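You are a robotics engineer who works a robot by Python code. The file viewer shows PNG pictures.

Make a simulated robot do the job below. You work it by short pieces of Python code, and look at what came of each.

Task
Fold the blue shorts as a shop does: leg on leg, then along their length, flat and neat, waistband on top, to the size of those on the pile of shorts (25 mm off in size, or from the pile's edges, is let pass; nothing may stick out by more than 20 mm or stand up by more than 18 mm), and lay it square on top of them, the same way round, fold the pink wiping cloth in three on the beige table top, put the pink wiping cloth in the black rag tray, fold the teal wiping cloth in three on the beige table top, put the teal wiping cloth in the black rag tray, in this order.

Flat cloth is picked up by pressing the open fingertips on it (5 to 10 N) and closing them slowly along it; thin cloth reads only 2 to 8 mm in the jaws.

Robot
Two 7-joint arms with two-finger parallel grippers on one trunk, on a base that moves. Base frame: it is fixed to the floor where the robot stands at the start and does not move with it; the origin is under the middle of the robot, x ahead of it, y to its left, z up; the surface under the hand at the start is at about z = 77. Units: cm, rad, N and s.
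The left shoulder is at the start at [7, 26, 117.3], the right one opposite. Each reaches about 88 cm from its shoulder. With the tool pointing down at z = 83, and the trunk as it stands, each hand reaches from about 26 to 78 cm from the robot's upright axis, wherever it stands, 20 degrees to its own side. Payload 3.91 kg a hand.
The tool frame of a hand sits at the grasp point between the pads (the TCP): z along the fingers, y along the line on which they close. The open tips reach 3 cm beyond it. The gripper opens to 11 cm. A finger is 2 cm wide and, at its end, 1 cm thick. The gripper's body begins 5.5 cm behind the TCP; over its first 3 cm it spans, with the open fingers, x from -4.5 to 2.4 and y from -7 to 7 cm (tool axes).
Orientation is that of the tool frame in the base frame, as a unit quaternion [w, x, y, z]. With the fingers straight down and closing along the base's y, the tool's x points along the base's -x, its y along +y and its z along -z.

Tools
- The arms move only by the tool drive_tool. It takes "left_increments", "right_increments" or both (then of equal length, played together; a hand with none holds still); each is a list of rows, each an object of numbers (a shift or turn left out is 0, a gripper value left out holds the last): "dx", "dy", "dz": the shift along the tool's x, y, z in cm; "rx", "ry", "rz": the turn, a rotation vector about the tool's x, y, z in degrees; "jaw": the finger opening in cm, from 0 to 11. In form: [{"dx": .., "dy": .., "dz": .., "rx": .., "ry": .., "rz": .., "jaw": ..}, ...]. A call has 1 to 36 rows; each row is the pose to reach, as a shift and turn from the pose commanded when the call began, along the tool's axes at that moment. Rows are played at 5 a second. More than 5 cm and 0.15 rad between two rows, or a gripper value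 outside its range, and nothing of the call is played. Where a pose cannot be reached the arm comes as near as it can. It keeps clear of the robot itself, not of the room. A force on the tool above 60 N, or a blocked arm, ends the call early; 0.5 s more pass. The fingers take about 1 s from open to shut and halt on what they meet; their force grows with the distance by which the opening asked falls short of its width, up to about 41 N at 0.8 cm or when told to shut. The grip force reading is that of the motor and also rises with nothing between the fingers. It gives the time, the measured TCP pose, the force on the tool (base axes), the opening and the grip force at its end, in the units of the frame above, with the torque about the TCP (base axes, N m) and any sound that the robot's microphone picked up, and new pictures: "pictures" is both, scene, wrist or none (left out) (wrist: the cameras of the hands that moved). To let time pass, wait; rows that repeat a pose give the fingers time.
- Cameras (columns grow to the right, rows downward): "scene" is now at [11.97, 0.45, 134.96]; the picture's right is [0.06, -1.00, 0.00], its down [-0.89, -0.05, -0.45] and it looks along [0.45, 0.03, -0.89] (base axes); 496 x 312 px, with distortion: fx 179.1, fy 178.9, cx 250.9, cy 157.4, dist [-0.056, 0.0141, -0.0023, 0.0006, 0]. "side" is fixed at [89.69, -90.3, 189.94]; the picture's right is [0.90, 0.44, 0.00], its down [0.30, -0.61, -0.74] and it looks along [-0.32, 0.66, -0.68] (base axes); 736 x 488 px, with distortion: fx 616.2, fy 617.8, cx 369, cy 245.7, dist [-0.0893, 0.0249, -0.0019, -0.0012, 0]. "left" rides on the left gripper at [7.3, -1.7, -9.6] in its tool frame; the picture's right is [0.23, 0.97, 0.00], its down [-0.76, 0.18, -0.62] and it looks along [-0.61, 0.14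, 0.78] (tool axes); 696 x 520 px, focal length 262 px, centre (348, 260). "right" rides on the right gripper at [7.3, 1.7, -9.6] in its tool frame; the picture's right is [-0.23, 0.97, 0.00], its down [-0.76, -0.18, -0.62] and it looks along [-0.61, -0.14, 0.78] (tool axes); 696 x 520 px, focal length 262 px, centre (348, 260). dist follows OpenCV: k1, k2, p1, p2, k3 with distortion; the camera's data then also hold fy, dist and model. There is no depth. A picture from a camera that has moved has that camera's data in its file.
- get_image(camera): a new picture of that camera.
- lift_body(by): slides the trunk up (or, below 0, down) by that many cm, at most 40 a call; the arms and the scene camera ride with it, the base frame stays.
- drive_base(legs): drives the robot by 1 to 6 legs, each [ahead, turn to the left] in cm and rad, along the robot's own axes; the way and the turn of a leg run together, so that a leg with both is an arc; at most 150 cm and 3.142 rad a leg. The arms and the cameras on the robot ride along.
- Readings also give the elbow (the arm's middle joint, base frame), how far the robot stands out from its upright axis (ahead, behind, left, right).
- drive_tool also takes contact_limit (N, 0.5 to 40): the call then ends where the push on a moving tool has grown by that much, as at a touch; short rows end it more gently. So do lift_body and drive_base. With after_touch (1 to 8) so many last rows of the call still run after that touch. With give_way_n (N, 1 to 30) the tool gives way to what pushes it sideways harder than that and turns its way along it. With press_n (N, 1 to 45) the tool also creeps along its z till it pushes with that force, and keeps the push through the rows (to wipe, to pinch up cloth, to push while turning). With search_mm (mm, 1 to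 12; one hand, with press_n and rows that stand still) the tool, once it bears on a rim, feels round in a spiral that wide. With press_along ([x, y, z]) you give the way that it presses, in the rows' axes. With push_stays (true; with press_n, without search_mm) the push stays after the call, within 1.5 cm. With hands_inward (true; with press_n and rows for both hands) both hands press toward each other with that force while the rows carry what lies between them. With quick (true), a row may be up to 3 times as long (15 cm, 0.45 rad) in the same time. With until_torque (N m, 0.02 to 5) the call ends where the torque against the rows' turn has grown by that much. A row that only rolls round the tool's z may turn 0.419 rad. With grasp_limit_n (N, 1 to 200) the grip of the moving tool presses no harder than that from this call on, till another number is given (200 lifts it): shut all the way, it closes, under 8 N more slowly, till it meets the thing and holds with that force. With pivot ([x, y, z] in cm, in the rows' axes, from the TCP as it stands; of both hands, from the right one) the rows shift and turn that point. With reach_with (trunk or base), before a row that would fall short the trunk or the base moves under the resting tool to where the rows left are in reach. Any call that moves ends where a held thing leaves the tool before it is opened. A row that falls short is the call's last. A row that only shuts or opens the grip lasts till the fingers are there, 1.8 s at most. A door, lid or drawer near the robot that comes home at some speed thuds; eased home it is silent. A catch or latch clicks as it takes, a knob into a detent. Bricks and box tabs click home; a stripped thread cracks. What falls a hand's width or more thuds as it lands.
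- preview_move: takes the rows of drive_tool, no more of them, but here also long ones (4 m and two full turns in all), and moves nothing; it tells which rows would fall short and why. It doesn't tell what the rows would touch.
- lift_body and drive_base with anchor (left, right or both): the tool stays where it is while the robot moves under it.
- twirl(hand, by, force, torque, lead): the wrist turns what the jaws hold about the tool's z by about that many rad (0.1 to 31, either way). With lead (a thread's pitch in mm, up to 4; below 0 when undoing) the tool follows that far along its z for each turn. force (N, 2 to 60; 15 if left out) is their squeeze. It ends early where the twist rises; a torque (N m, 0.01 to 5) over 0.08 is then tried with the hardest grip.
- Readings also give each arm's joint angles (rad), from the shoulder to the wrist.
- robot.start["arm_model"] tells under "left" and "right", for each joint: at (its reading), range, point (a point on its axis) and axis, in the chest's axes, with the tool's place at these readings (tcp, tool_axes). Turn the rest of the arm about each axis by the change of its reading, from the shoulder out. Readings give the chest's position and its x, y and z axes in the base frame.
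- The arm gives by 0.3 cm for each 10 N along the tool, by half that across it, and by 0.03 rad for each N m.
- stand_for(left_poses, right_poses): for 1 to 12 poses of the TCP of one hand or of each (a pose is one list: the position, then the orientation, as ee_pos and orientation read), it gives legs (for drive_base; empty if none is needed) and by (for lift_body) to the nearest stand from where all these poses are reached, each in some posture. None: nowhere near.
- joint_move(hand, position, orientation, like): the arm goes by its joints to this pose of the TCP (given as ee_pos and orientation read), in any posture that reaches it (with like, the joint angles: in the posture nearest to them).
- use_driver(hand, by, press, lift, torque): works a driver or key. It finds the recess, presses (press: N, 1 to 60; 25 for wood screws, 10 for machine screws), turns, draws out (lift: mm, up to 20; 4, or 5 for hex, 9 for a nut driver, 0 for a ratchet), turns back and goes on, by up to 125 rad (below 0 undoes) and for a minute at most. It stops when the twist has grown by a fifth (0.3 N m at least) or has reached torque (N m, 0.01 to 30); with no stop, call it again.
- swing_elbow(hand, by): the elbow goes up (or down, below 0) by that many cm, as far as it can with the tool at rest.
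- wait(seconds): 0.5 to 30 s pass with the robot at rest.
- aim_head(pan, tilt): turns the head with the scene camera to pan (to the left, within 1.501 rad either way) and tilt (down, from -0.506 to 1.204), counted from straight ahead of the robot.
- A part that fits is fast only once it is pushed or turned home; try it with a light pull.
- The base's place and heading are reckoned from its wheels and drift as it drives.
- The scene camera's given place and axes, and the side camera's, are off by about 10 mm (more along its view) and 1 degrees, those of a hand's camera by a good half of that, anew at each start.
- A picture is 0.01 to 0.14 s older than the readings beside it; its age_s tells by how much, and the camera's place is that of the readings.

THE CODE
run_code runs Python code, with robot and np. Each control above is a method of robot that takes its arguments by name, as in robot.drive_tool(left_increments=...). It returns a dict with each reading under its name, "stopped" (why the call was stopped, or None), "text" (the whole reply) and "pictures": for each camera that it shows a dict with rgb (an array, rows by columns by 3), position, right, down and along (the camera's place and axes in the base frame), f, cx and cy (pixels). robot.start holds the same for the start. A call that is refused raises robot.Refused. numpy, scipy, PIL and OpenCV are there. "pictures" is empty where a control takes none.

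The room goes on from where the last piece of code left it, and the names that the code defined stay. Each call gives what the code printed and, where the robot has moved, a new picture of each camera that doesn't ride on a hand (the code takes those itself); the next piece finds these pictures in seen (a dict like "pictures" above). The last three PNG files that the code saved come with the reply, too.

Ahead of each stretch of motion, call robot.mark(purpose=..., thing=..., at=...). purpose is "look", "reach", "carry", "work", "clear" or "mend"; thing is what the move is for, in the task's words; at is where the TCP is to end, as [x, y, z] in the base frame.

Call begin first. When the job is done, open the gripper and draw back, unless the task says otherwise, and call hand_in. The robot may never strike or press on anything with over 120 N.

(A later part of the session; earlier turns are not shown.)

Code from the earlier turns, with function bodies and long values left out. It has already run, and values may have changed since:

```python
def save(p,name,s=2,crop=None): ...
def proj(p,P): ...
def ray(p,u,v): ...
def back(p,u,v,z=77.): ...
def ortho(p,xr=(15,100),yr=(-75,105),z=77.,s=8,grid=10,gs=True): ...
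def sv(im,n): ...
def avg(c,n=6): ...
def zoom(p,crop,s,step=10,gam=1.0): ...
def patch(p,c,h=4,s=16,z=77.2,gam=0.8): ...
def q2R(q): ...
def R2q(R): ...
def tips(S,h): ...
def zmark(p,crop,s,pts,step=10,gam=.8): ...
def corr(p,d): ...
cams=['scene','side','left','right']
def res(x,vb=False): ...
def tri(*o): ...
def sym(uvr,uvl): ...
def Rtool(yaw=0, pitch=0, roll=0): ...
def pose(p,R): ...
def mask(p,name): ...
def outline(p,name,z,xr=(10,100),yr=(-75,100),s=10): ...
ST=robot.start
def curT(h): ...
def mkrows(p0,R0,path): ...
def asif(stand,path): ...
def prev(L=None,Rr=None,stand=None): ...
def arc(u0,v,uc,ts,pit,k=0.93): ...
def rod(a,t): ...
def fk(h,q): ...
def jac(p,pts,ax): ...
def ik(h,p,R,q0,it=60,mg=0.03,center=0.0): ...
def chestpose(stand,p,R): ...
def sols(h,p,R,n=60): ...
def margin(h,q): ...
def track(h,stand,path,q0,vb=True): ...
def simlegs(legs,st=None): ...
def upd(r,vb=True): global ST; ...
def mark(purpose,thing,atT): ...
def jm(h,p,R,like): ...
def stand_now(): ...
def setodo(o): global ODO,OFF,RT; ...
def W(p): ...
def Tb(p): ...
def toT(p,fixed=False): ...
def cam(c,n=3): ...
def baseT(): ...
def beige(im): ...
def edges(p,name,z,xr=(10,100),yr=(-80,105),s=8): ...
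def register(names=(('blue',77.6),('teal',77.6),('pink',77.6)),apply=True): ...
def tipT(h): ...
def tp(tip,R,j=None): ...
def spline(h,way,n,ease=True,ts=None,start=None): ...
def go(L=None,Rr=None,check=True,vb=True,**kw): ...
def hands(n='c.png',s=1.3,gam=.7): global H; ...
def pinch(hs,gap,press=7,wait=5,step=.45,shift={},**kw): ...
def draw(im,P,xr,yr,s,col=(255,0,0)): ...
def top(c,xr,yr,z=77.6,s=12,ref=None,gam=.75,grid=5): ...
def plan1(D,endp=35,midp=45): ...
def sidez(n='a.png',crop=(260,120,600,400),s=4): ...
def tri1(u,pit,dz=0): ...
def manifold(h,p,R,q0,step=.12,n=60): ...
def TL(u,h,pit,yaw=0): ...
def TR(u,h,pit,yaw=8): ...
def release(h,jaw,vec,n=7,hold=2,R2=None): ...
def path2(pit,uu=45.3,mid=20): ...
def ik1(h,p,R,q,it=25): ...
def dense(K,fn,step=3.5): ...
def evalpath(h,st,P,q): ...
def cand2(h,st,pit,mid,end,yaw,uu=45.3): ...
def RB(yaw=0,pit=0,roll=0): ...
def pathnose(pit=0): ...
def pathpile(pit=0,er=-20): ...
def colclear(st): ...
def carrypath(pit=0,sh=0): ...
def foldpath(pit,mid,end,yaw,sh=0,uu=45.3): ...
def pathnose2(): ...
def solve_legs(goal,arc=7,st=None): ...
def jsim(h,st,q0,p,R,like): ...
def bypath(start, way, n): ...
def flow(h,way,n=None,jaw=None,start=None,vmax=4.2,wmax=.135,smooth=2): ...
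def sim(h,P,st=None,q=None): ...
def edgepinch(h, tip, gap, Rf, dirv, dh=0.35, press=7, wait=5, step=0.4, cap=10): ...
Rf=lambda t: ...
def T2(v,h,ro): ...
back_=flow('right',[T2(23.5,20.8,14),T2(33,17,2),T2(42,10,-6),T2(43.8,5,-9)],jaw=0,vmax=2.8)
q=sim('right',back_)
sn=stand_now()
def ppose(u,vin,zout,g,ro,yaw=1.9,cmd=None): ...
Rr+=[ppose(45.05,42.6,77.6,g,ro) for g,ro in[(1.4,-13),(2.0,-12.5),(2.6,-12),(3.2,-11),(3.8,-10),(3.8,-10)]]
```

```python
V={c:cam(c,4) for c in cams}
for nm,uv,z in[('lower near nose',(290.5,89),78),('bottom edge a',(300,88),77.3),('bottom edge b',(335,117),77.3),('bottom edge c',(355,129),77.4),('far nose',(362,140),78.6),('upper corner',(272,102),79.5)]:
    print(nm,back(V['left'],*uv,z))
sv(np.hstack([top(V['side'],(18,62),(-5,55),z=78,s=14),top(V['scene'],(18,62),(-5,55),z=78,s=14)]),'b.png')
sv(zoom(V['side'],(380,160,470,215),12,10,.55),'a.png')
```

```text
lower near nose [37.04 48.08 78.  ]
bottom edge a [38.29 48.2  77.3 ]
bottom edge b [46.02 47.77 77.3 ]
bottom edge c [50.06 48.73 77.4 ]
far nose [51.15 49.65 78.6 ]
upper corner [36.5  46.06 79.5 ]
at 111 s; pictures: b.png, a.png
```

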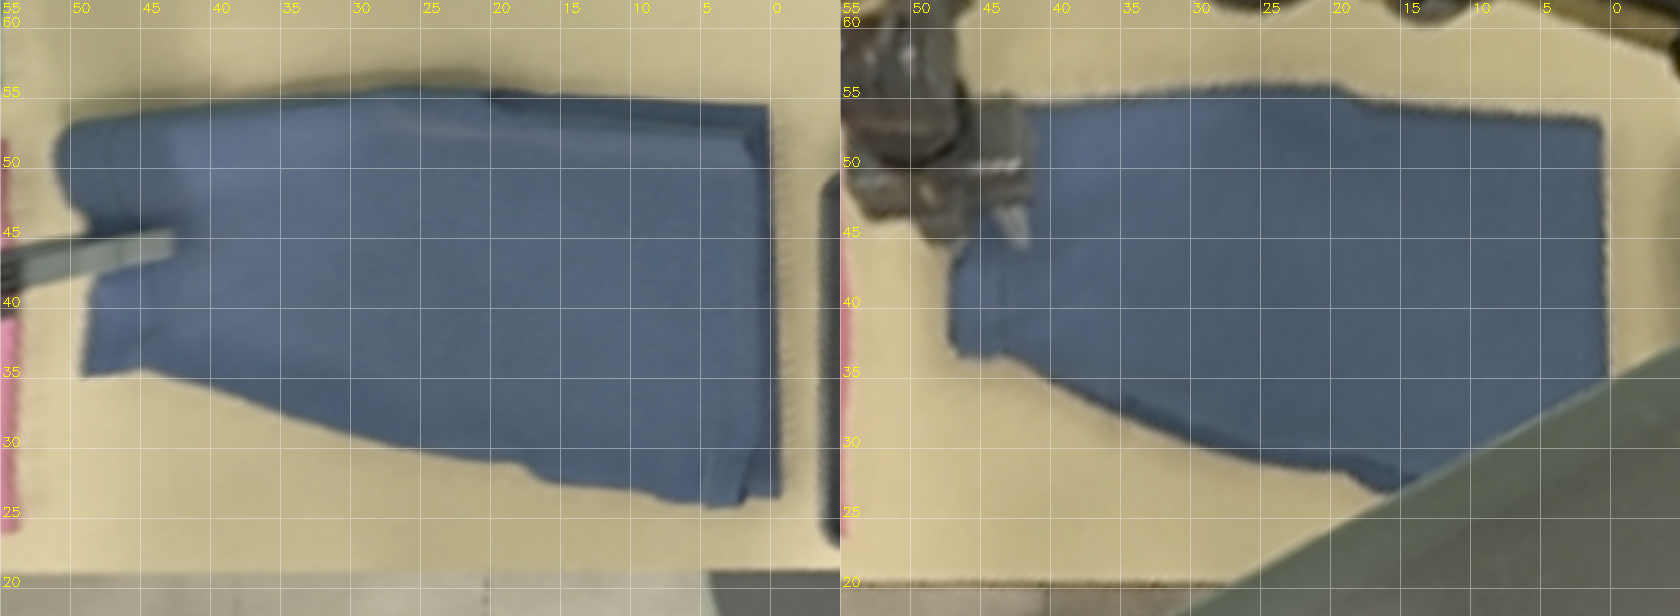

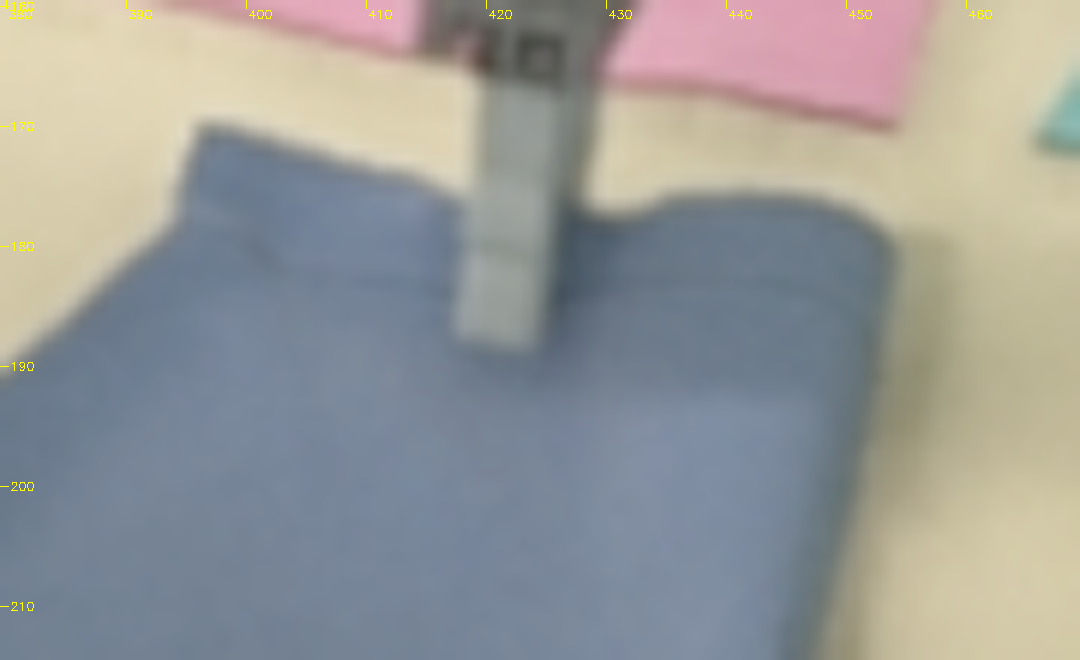

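```python
gs=[3.8]*4+[3.4,3.0,2.6,2.2,1.8,1.4,1.0,.9,.9,.9]
cm=[None]*11+[0,0,0]
Pp=[ppose(45.0,42.6,77.55-.12*(3.8-g)/2.9,g,np.interp(g,[.9,2.5,3.8],[-17,-13,-10]),cmd=c) for g,c in zip(gs,cm)]
sim('right',Pp)
mark('mend','blue shorts',Pp[-1][0])
r=go(None,Pp,check=True,press_n=9);print(tipT('right'),ST['right_wrist_torque'])
hands();sv(zoom(H['left'],(220,60,400,200),8,20,.5),'b.png');sv(zoom(H['right'],(200,100,440,320),5,20,.5),'a.png')
```

```text
right rows 14 margin 0.17 jump 0.06 end [ 1.   -0.23 -2.13  0.44 -1.18  0.01 -0.26]
t 113.8 stopped None base [-2.7 30.7 28.3] chest z 141.23
  left [24.92 66.04 92.02] zdir [ 0.7  -0.54 -0.47] gap 3.08 gf 0.1 F [0.7, -0.6, 0.3] q [-0.031, 0.496, -0.197, 1.677, -0.997, -0.082, 0.258]
  right [44.98 44.23 80.41] zdir [ 0.01 -0.28 -0.96] gap 0.7 gf 29.7 F [-0.1, 1.4, 8.8] q [0.997, -0.237, -2.14, 0.417, -1.169, 0.024, -0.276]
[45.02 43.39 77.53] [0.09, 0.07, 0.0]
at 115 s; pictures: scene, side, c.png, b.png, a.png
```

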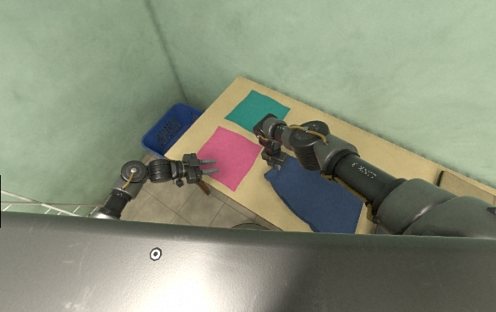

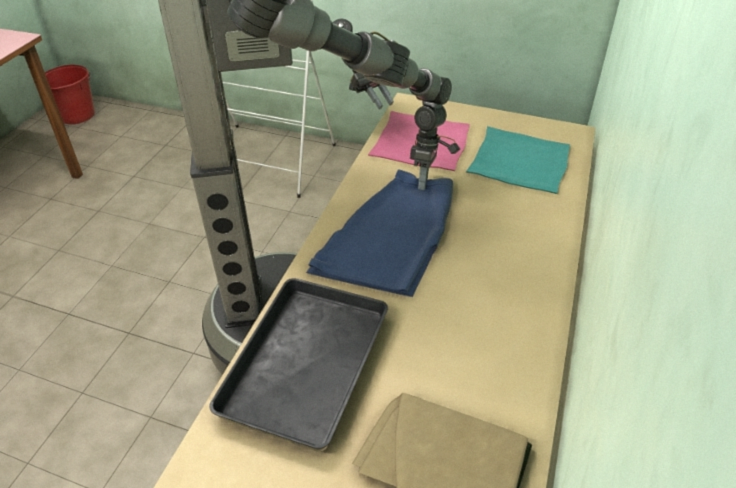

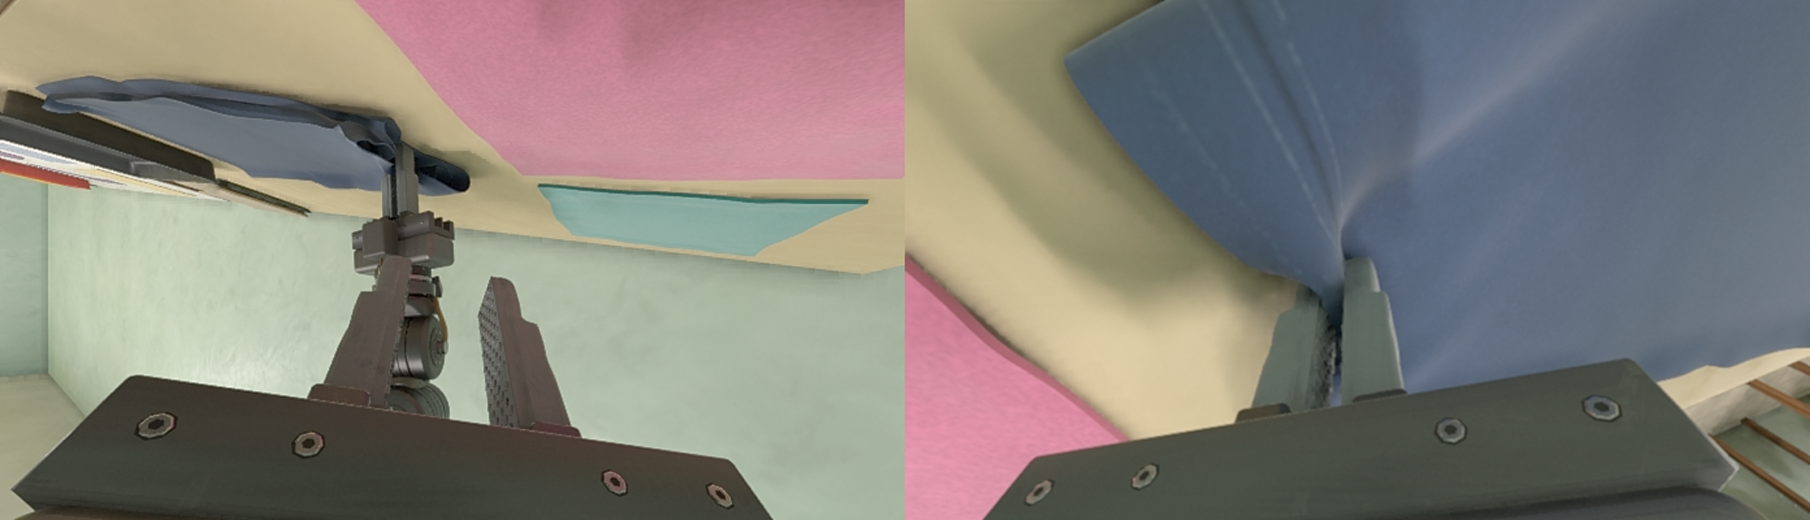

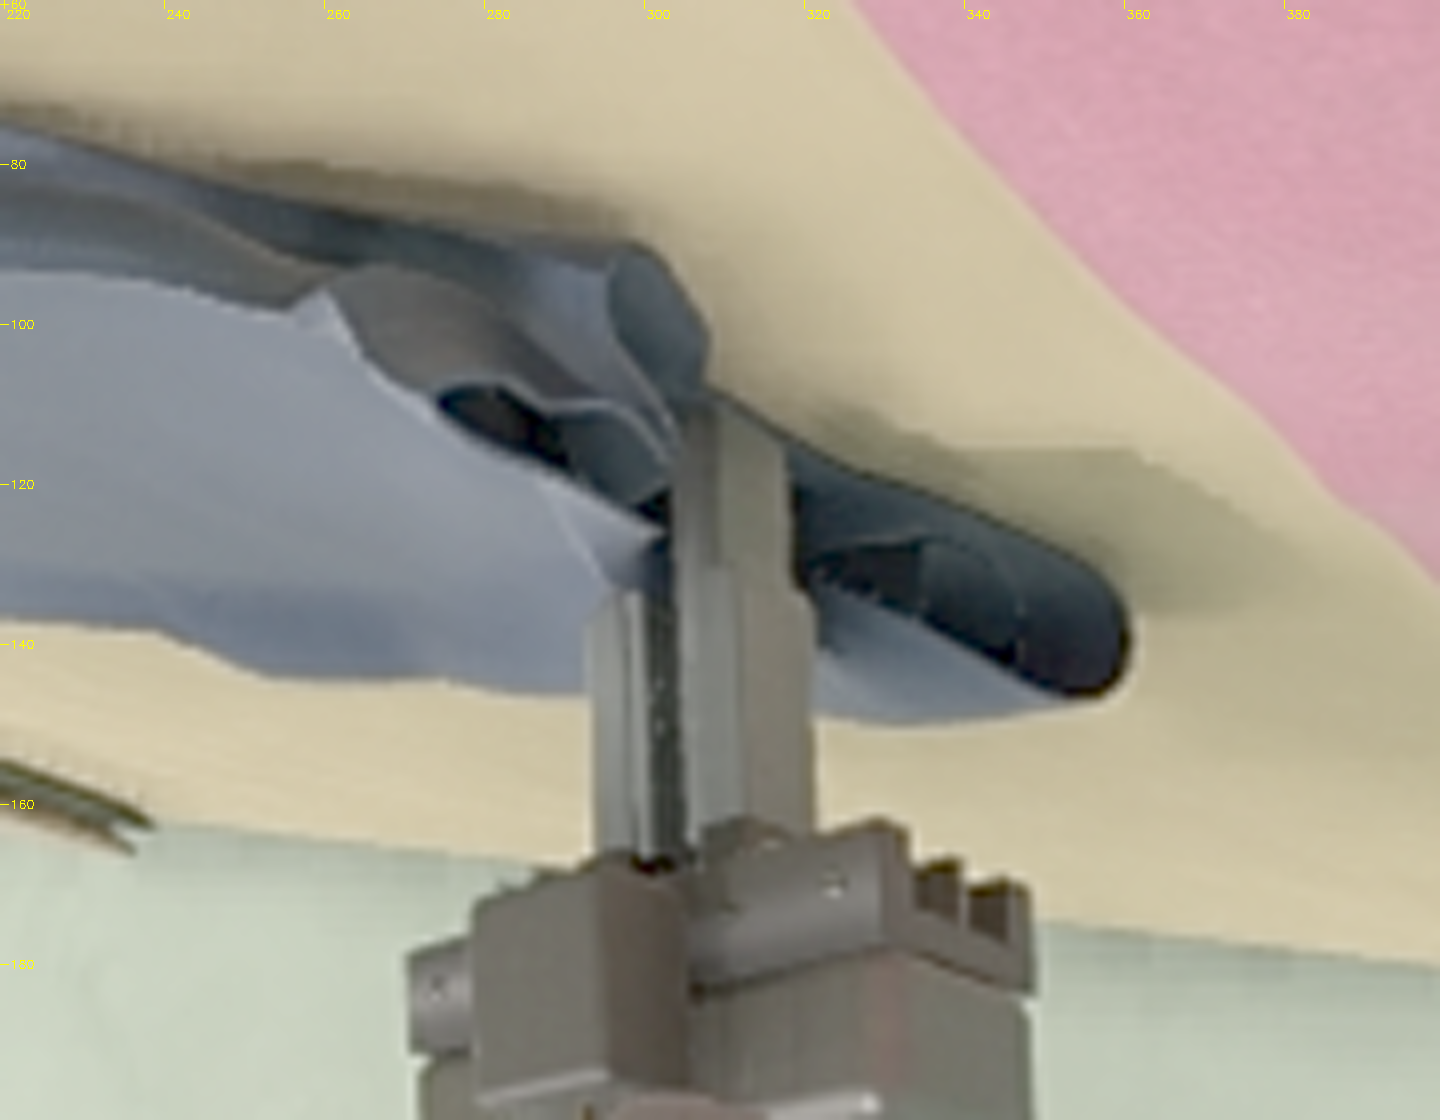

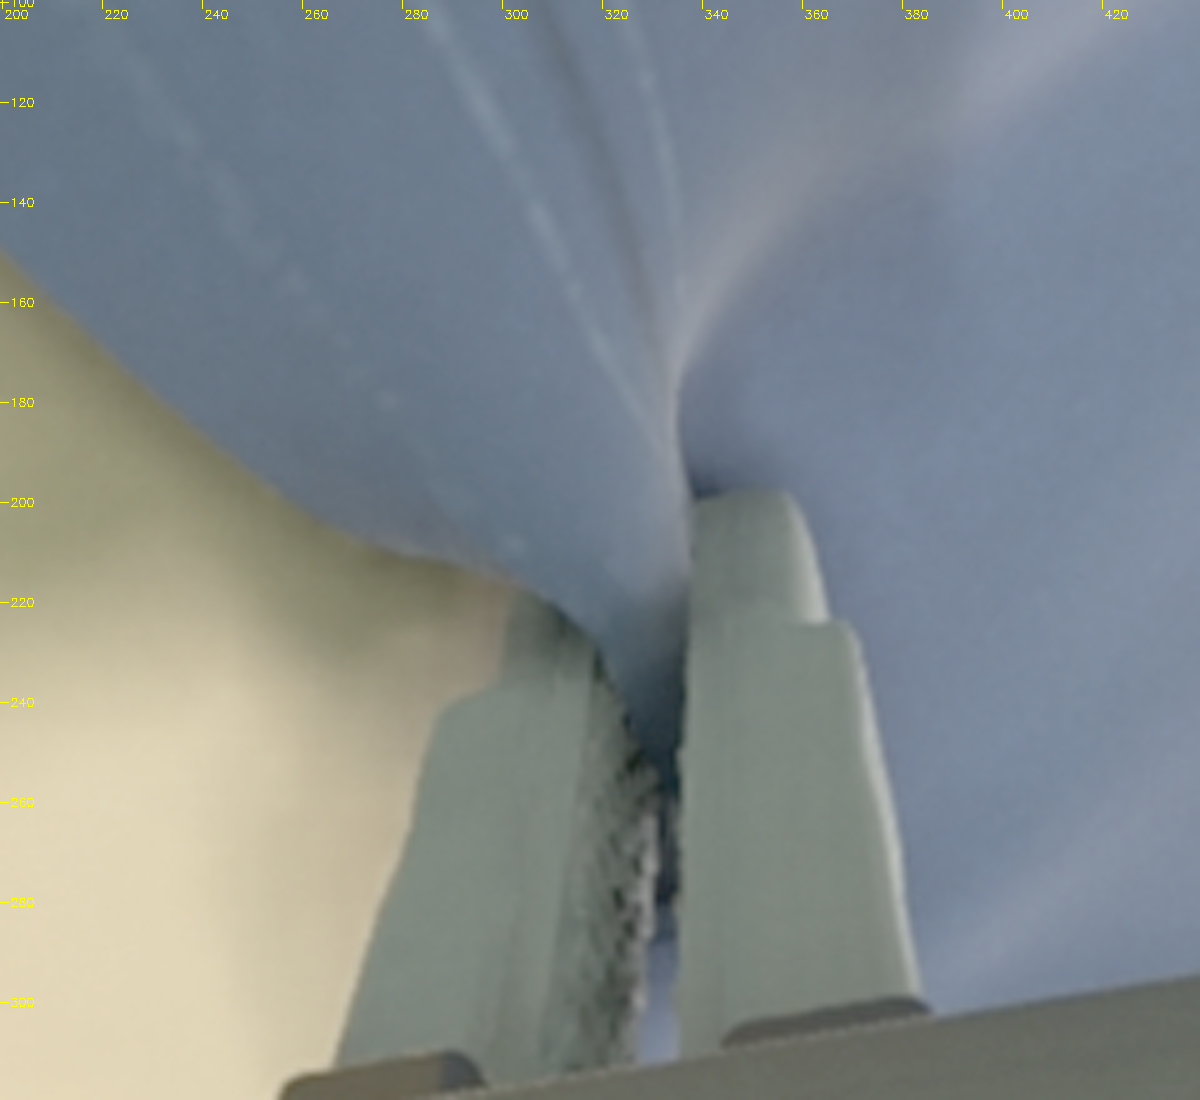

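```python
Rr=flow('right',[T2(43.0,3,-14),T2(41,9,-7)],jaw=0,vmax=1.8,smooth=1)
sim('right',Rr)
mark('work','blue shorts',Rr[-1][0])
r=go(None,Rr)
hands();sv(zoom(H['left'],(200,60,400,230),7,20,.5),'b.png');sidez()
```

```text
right rows 9 margin 0.22 jump 0.14 end [ 1.19  0.19 -1.88  1.33 -1.24 -0.27  0.06]
t 117.0 stopped None base [-2.7 30.7 28.3] chest z 141.23
  left [24.98 66.05 92.01] zdir [ 0.7  -0.54 -0.47] gap 3.08 gf 0.2 F [0.6, -0.3, 0.7] q [-0.031, 0.496, -0.197, 1.677, -0.997, -0.082, 0.258]
  right [45.15 41.11 89.07] zdir [ 0.   -0.13 -0.99] gap 0.7 gf 28.9 F [0.3, -0.7, -1.1] q [1.185, 0.185, -1.883, 1.316, -1.239, -0.267, 0.052]
at 118 s; pictures: scene, side, c.png, b.png, a.png
```

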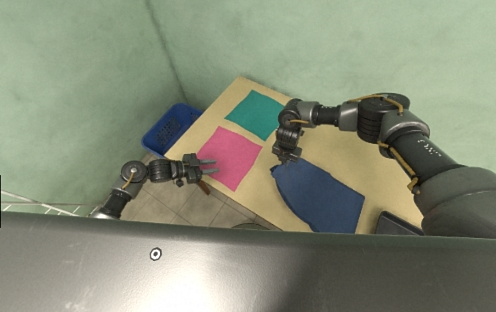

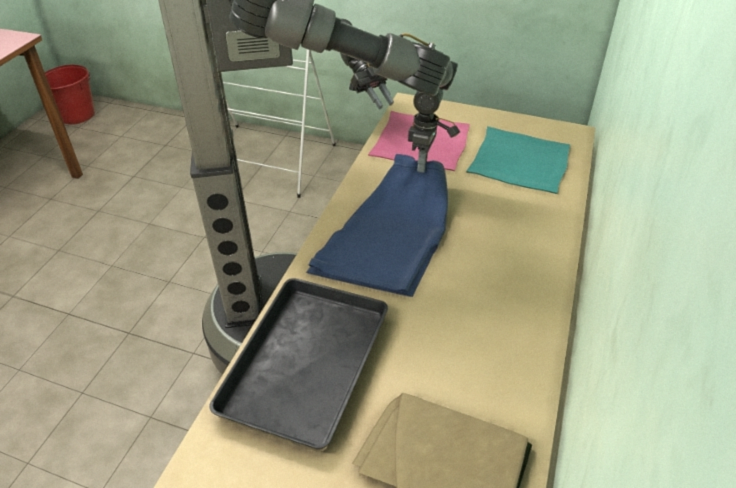

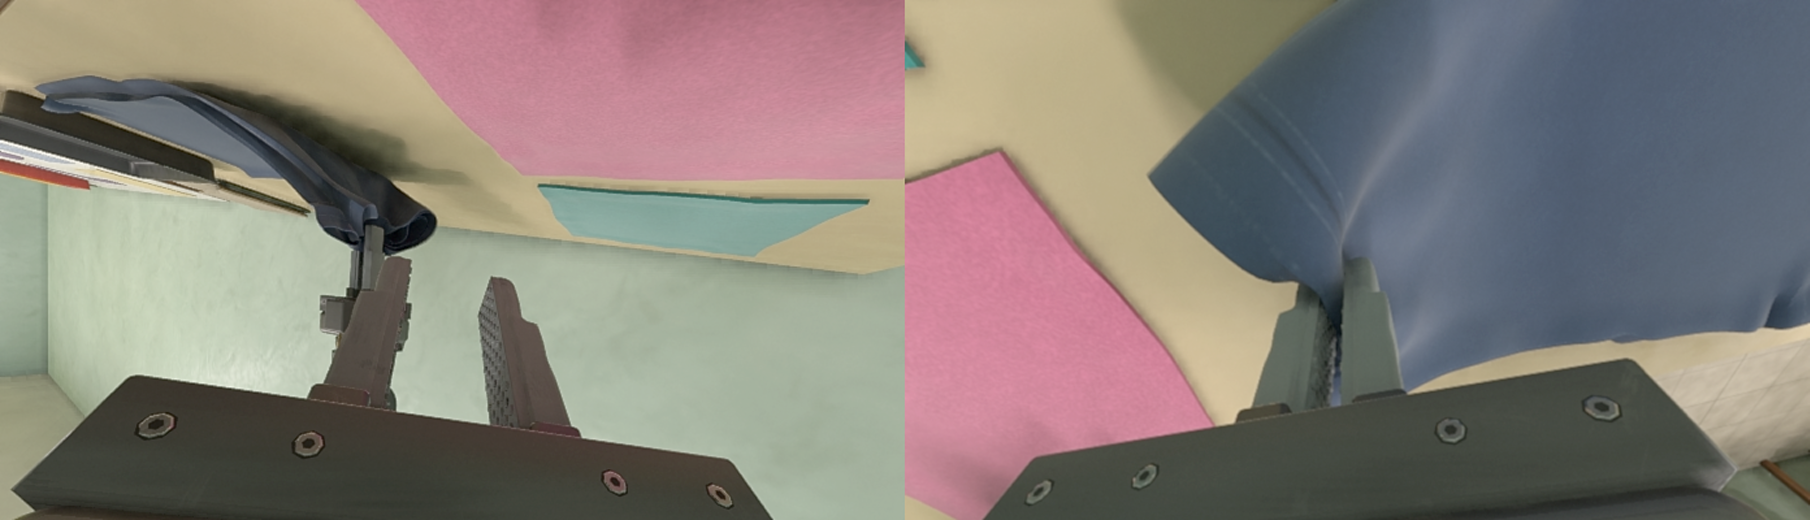

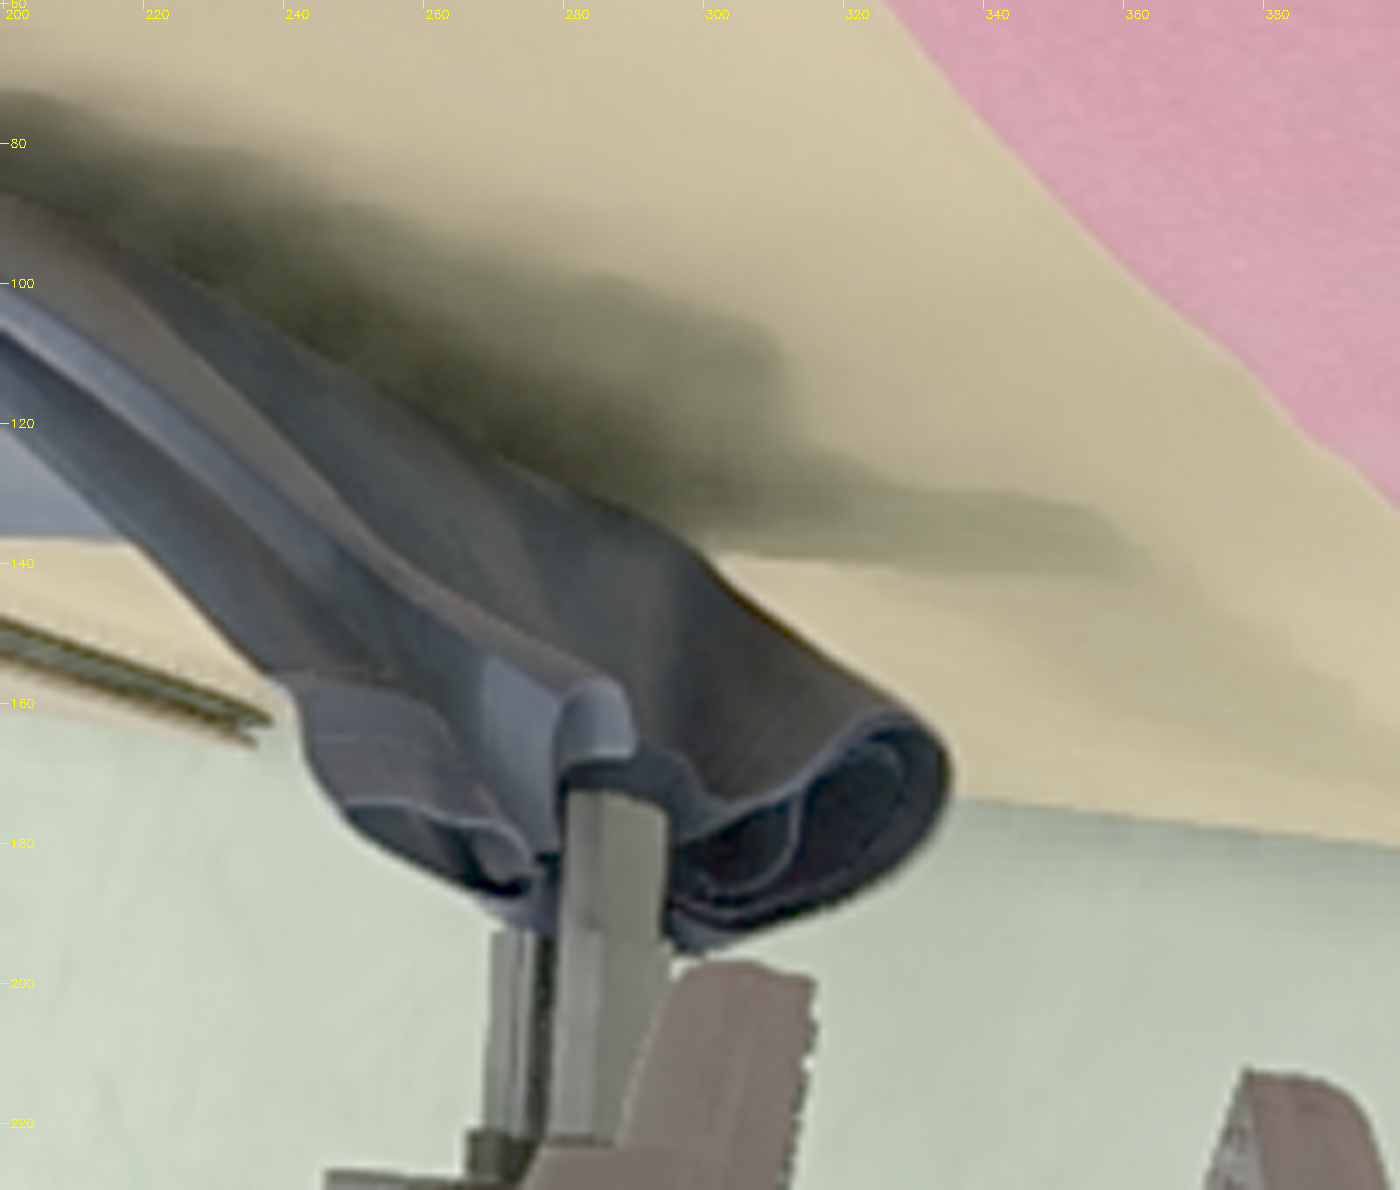

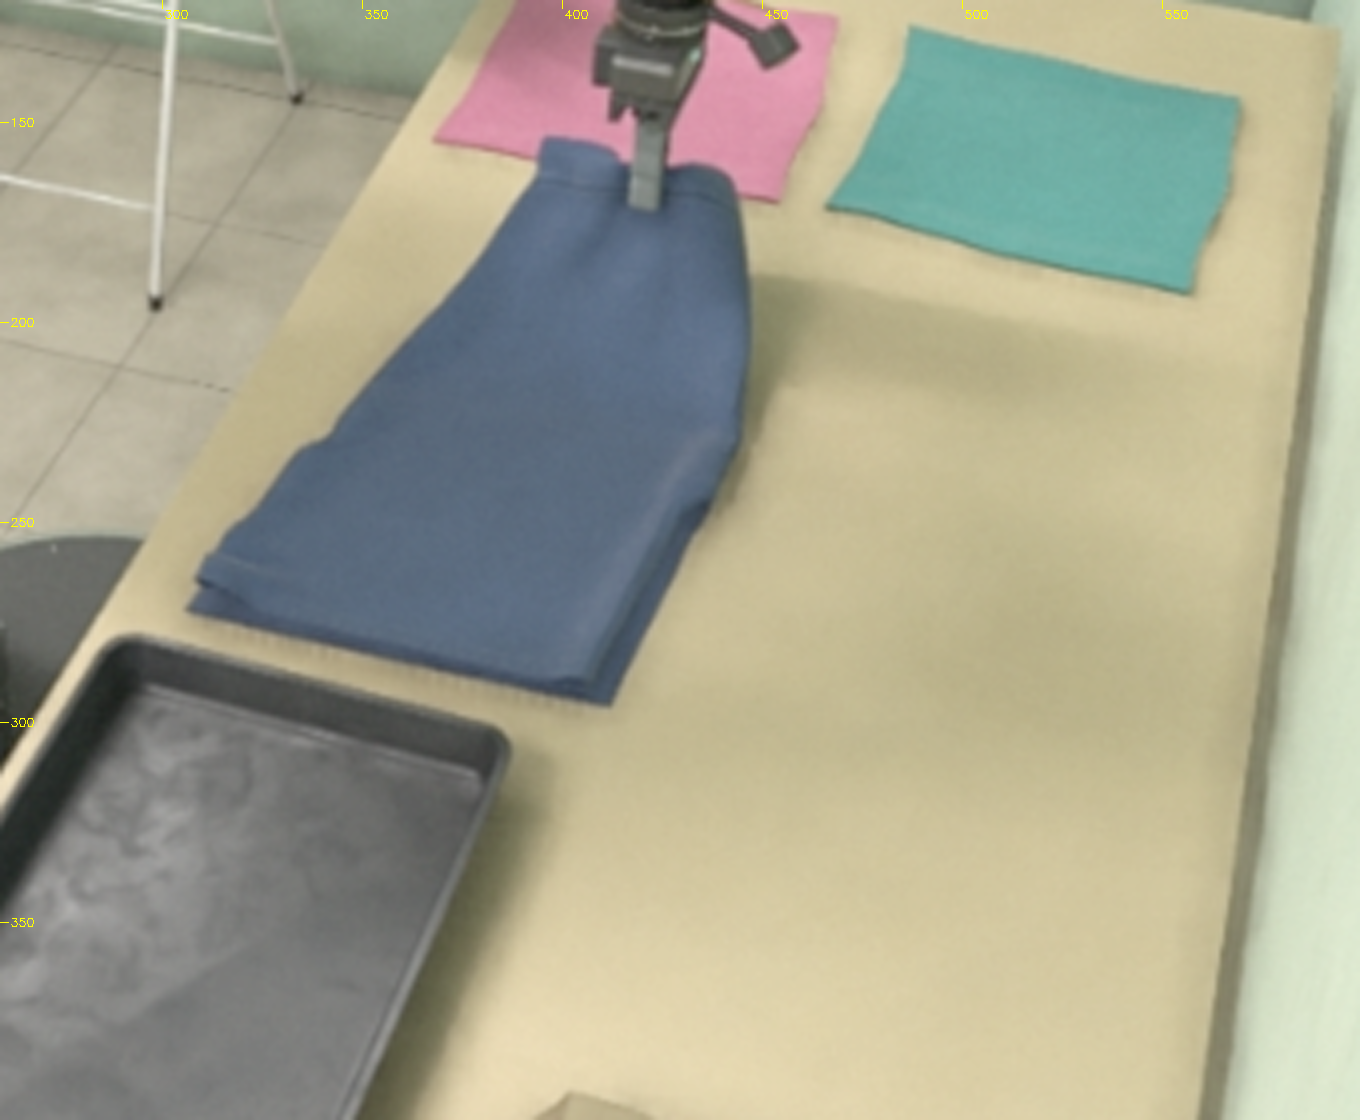

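```python
Rr=flow('right',[T2(33,16.5,2),T2(23.5,20.6,14),T2(12.5,10.5,28)],jaw=0,vmax=2.6)
sim('right',Rr)
mark('work','blue shorts',Rr[-1][0])
r=go(None,Rr)
hands();sv(zoom(H['left'],(60,30,360,250),5,20,.5),'b.png');sidez()
```

```text
right rows 18 margin 0.22 jump 0.13 end [ 0.85  1.29 -1.82  1.85 -0.31 -0.06 -0.81]
t 121.6 stopped None base [-2.7 30.7 28.3] chest z 141.21
  left [24.99 66.01 92.01] zdir [ 0.7  -0.54 -0.47] gap 3.08 gf 0.1 F [0.8, 0.1, 0.7] q [-0.031, 0.496, -0.197, 1.679, -0.997, -0.082, 0.26]
  right [46.19 11.09 90.43] zdir [-0.01  0.47 -0.88] gap 0.65 gf 27.7 F [-0.4, 0.9, -0.7] q [0.86, 1.286, -1.826, 1.841, -0.316, -0.061, -0.81]
at 123 s; pictures: scene, side, c.png, b.png, a.png
```

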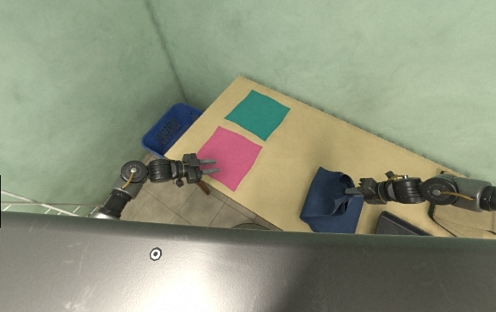

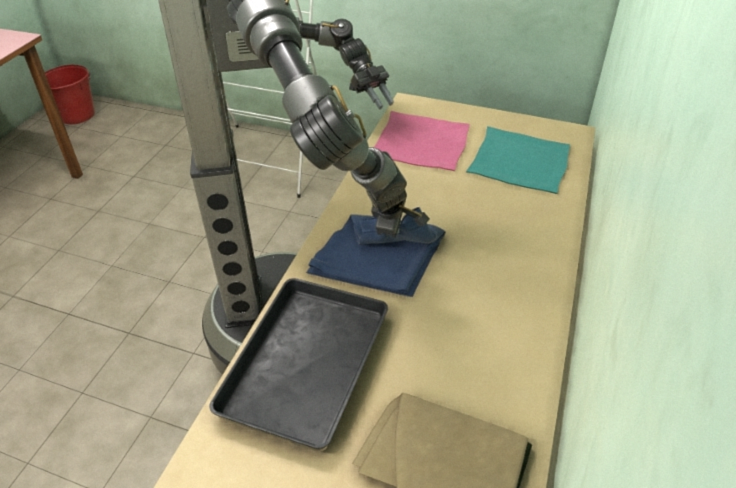

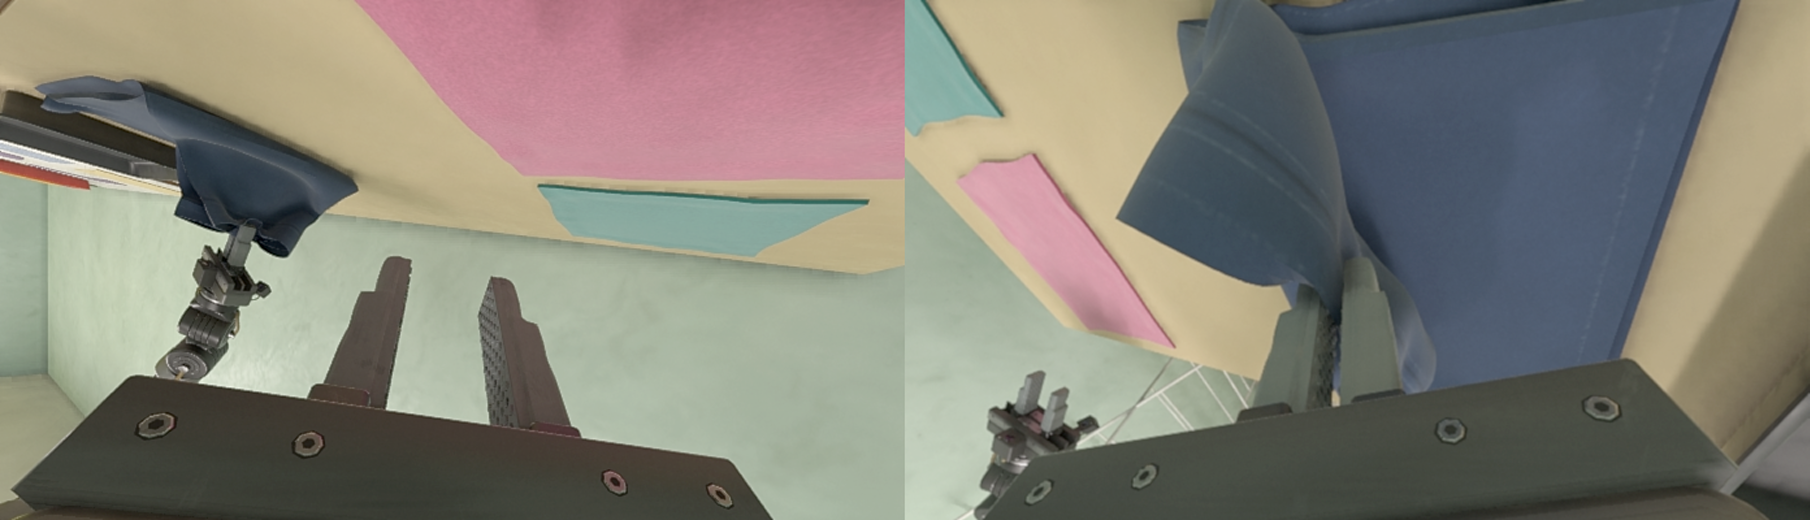

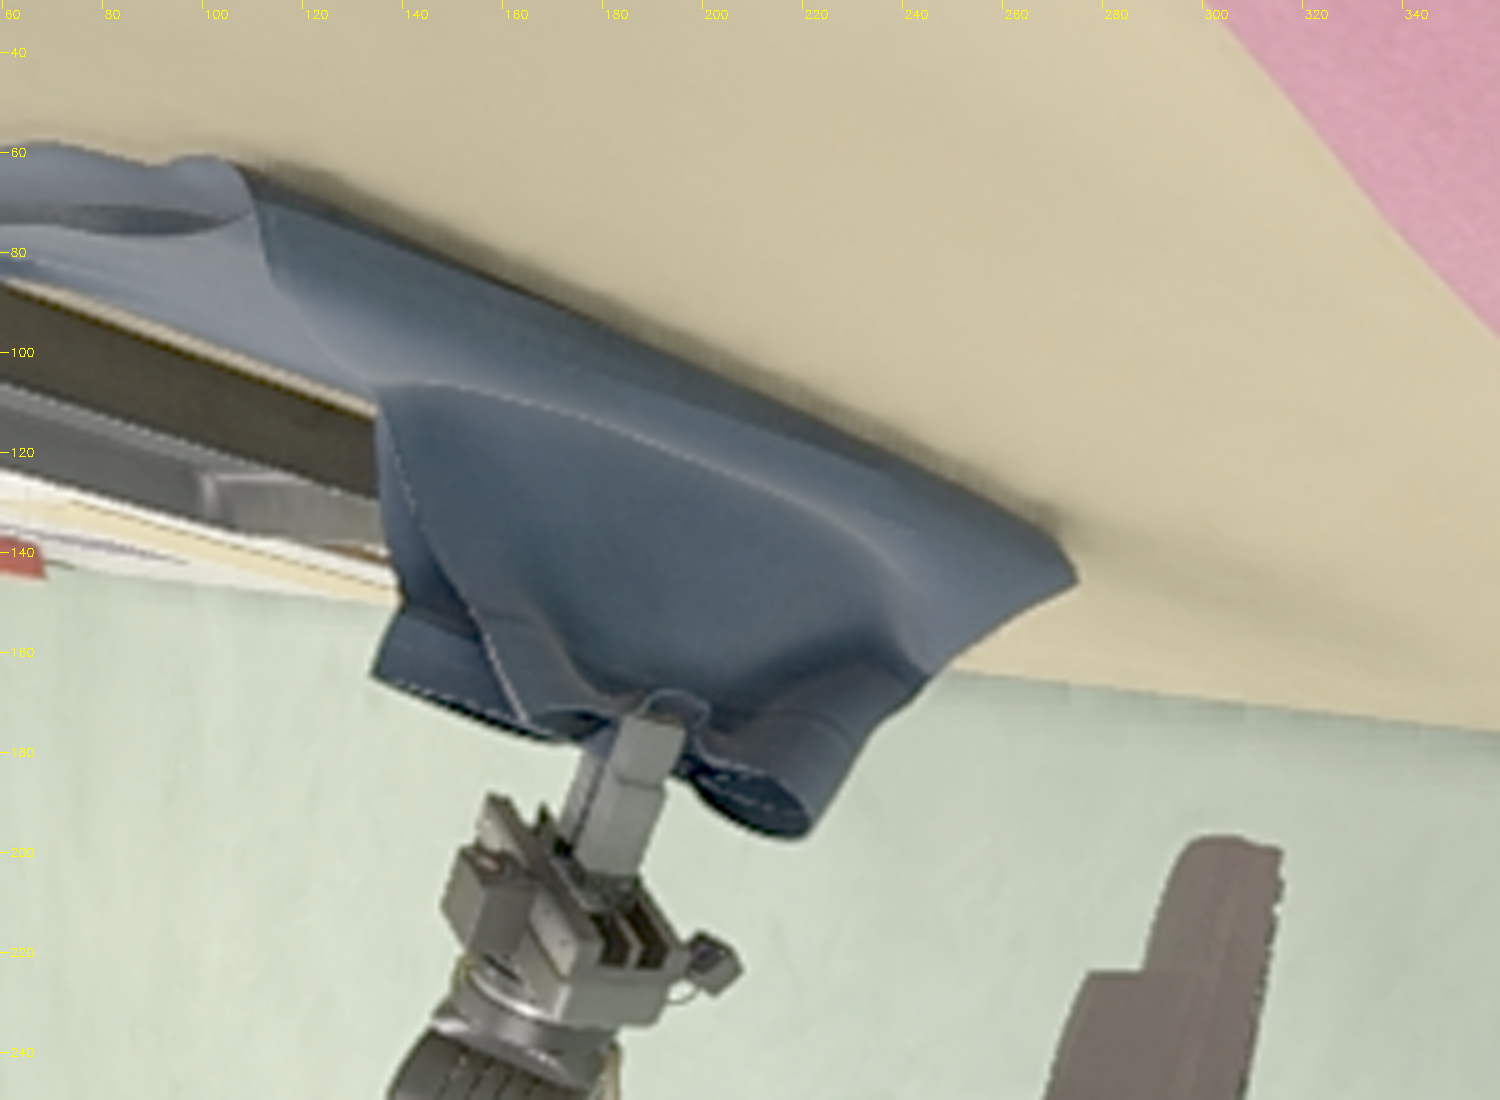

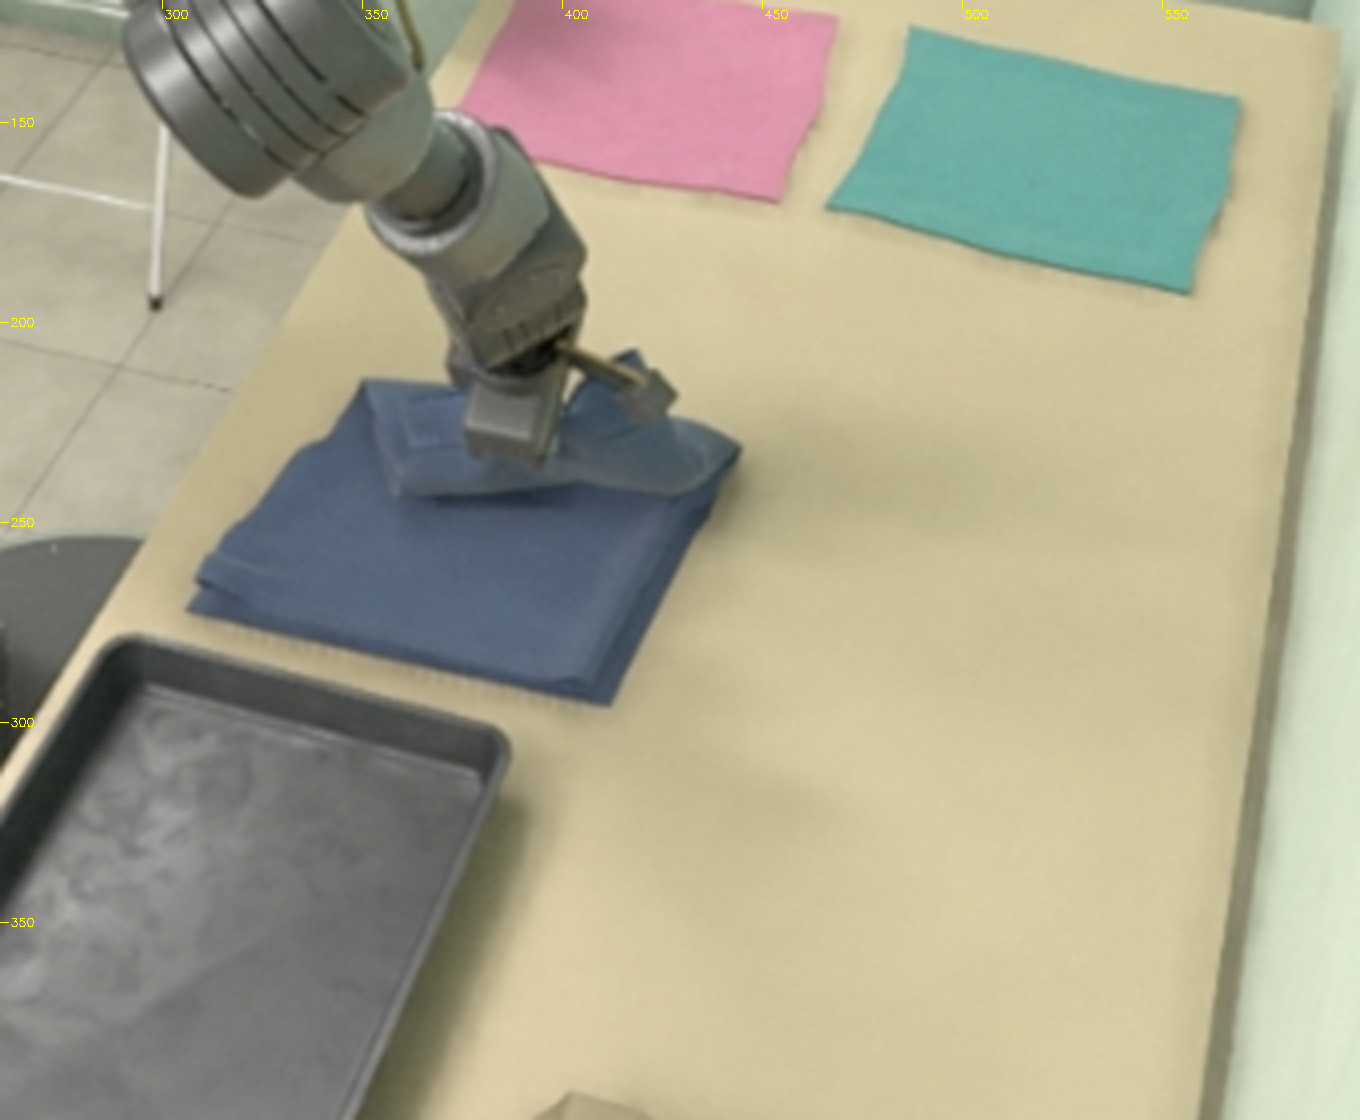

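```python
V={c:cam(c,4) for c in cams}
sv(np.hstack([top(V['side'],(18,62),(-8,35),z=78.5,s=18),top(V['scene'],(18,62),(-8,35),z=78.5,s=18)]),'b.png')
sv(top(V['left'],(18,62),(-8,35),z=78.2,s=18),'a.png')
print('far nose',tri((V['left'],(275,146)),(V['side'],(444.5,231))))
print('near nose',tri((V['left'],(112,78)),(V['side'],(350,214.5))))
print('band far',tri((V['left'],(222,196)),(V['side'],(418,207)),(V['right'],((1116-905)/1.3,217/1.3))))
sv(zoom(V['scene'],(290,155,380,240),10,10,.5),'c.png')
```

```text
far nose (array([56.25, 25.18, 78.92]), [0.12, 0.12])
near nose (array([29.39, 23.48, 78.85]), [0.08, 0.08])
band far (array([50.48, 17.61, 91.71]), [0.23, 0.14, 0.33])
at 123 s; pictures: b.png, a.png, c.png
```

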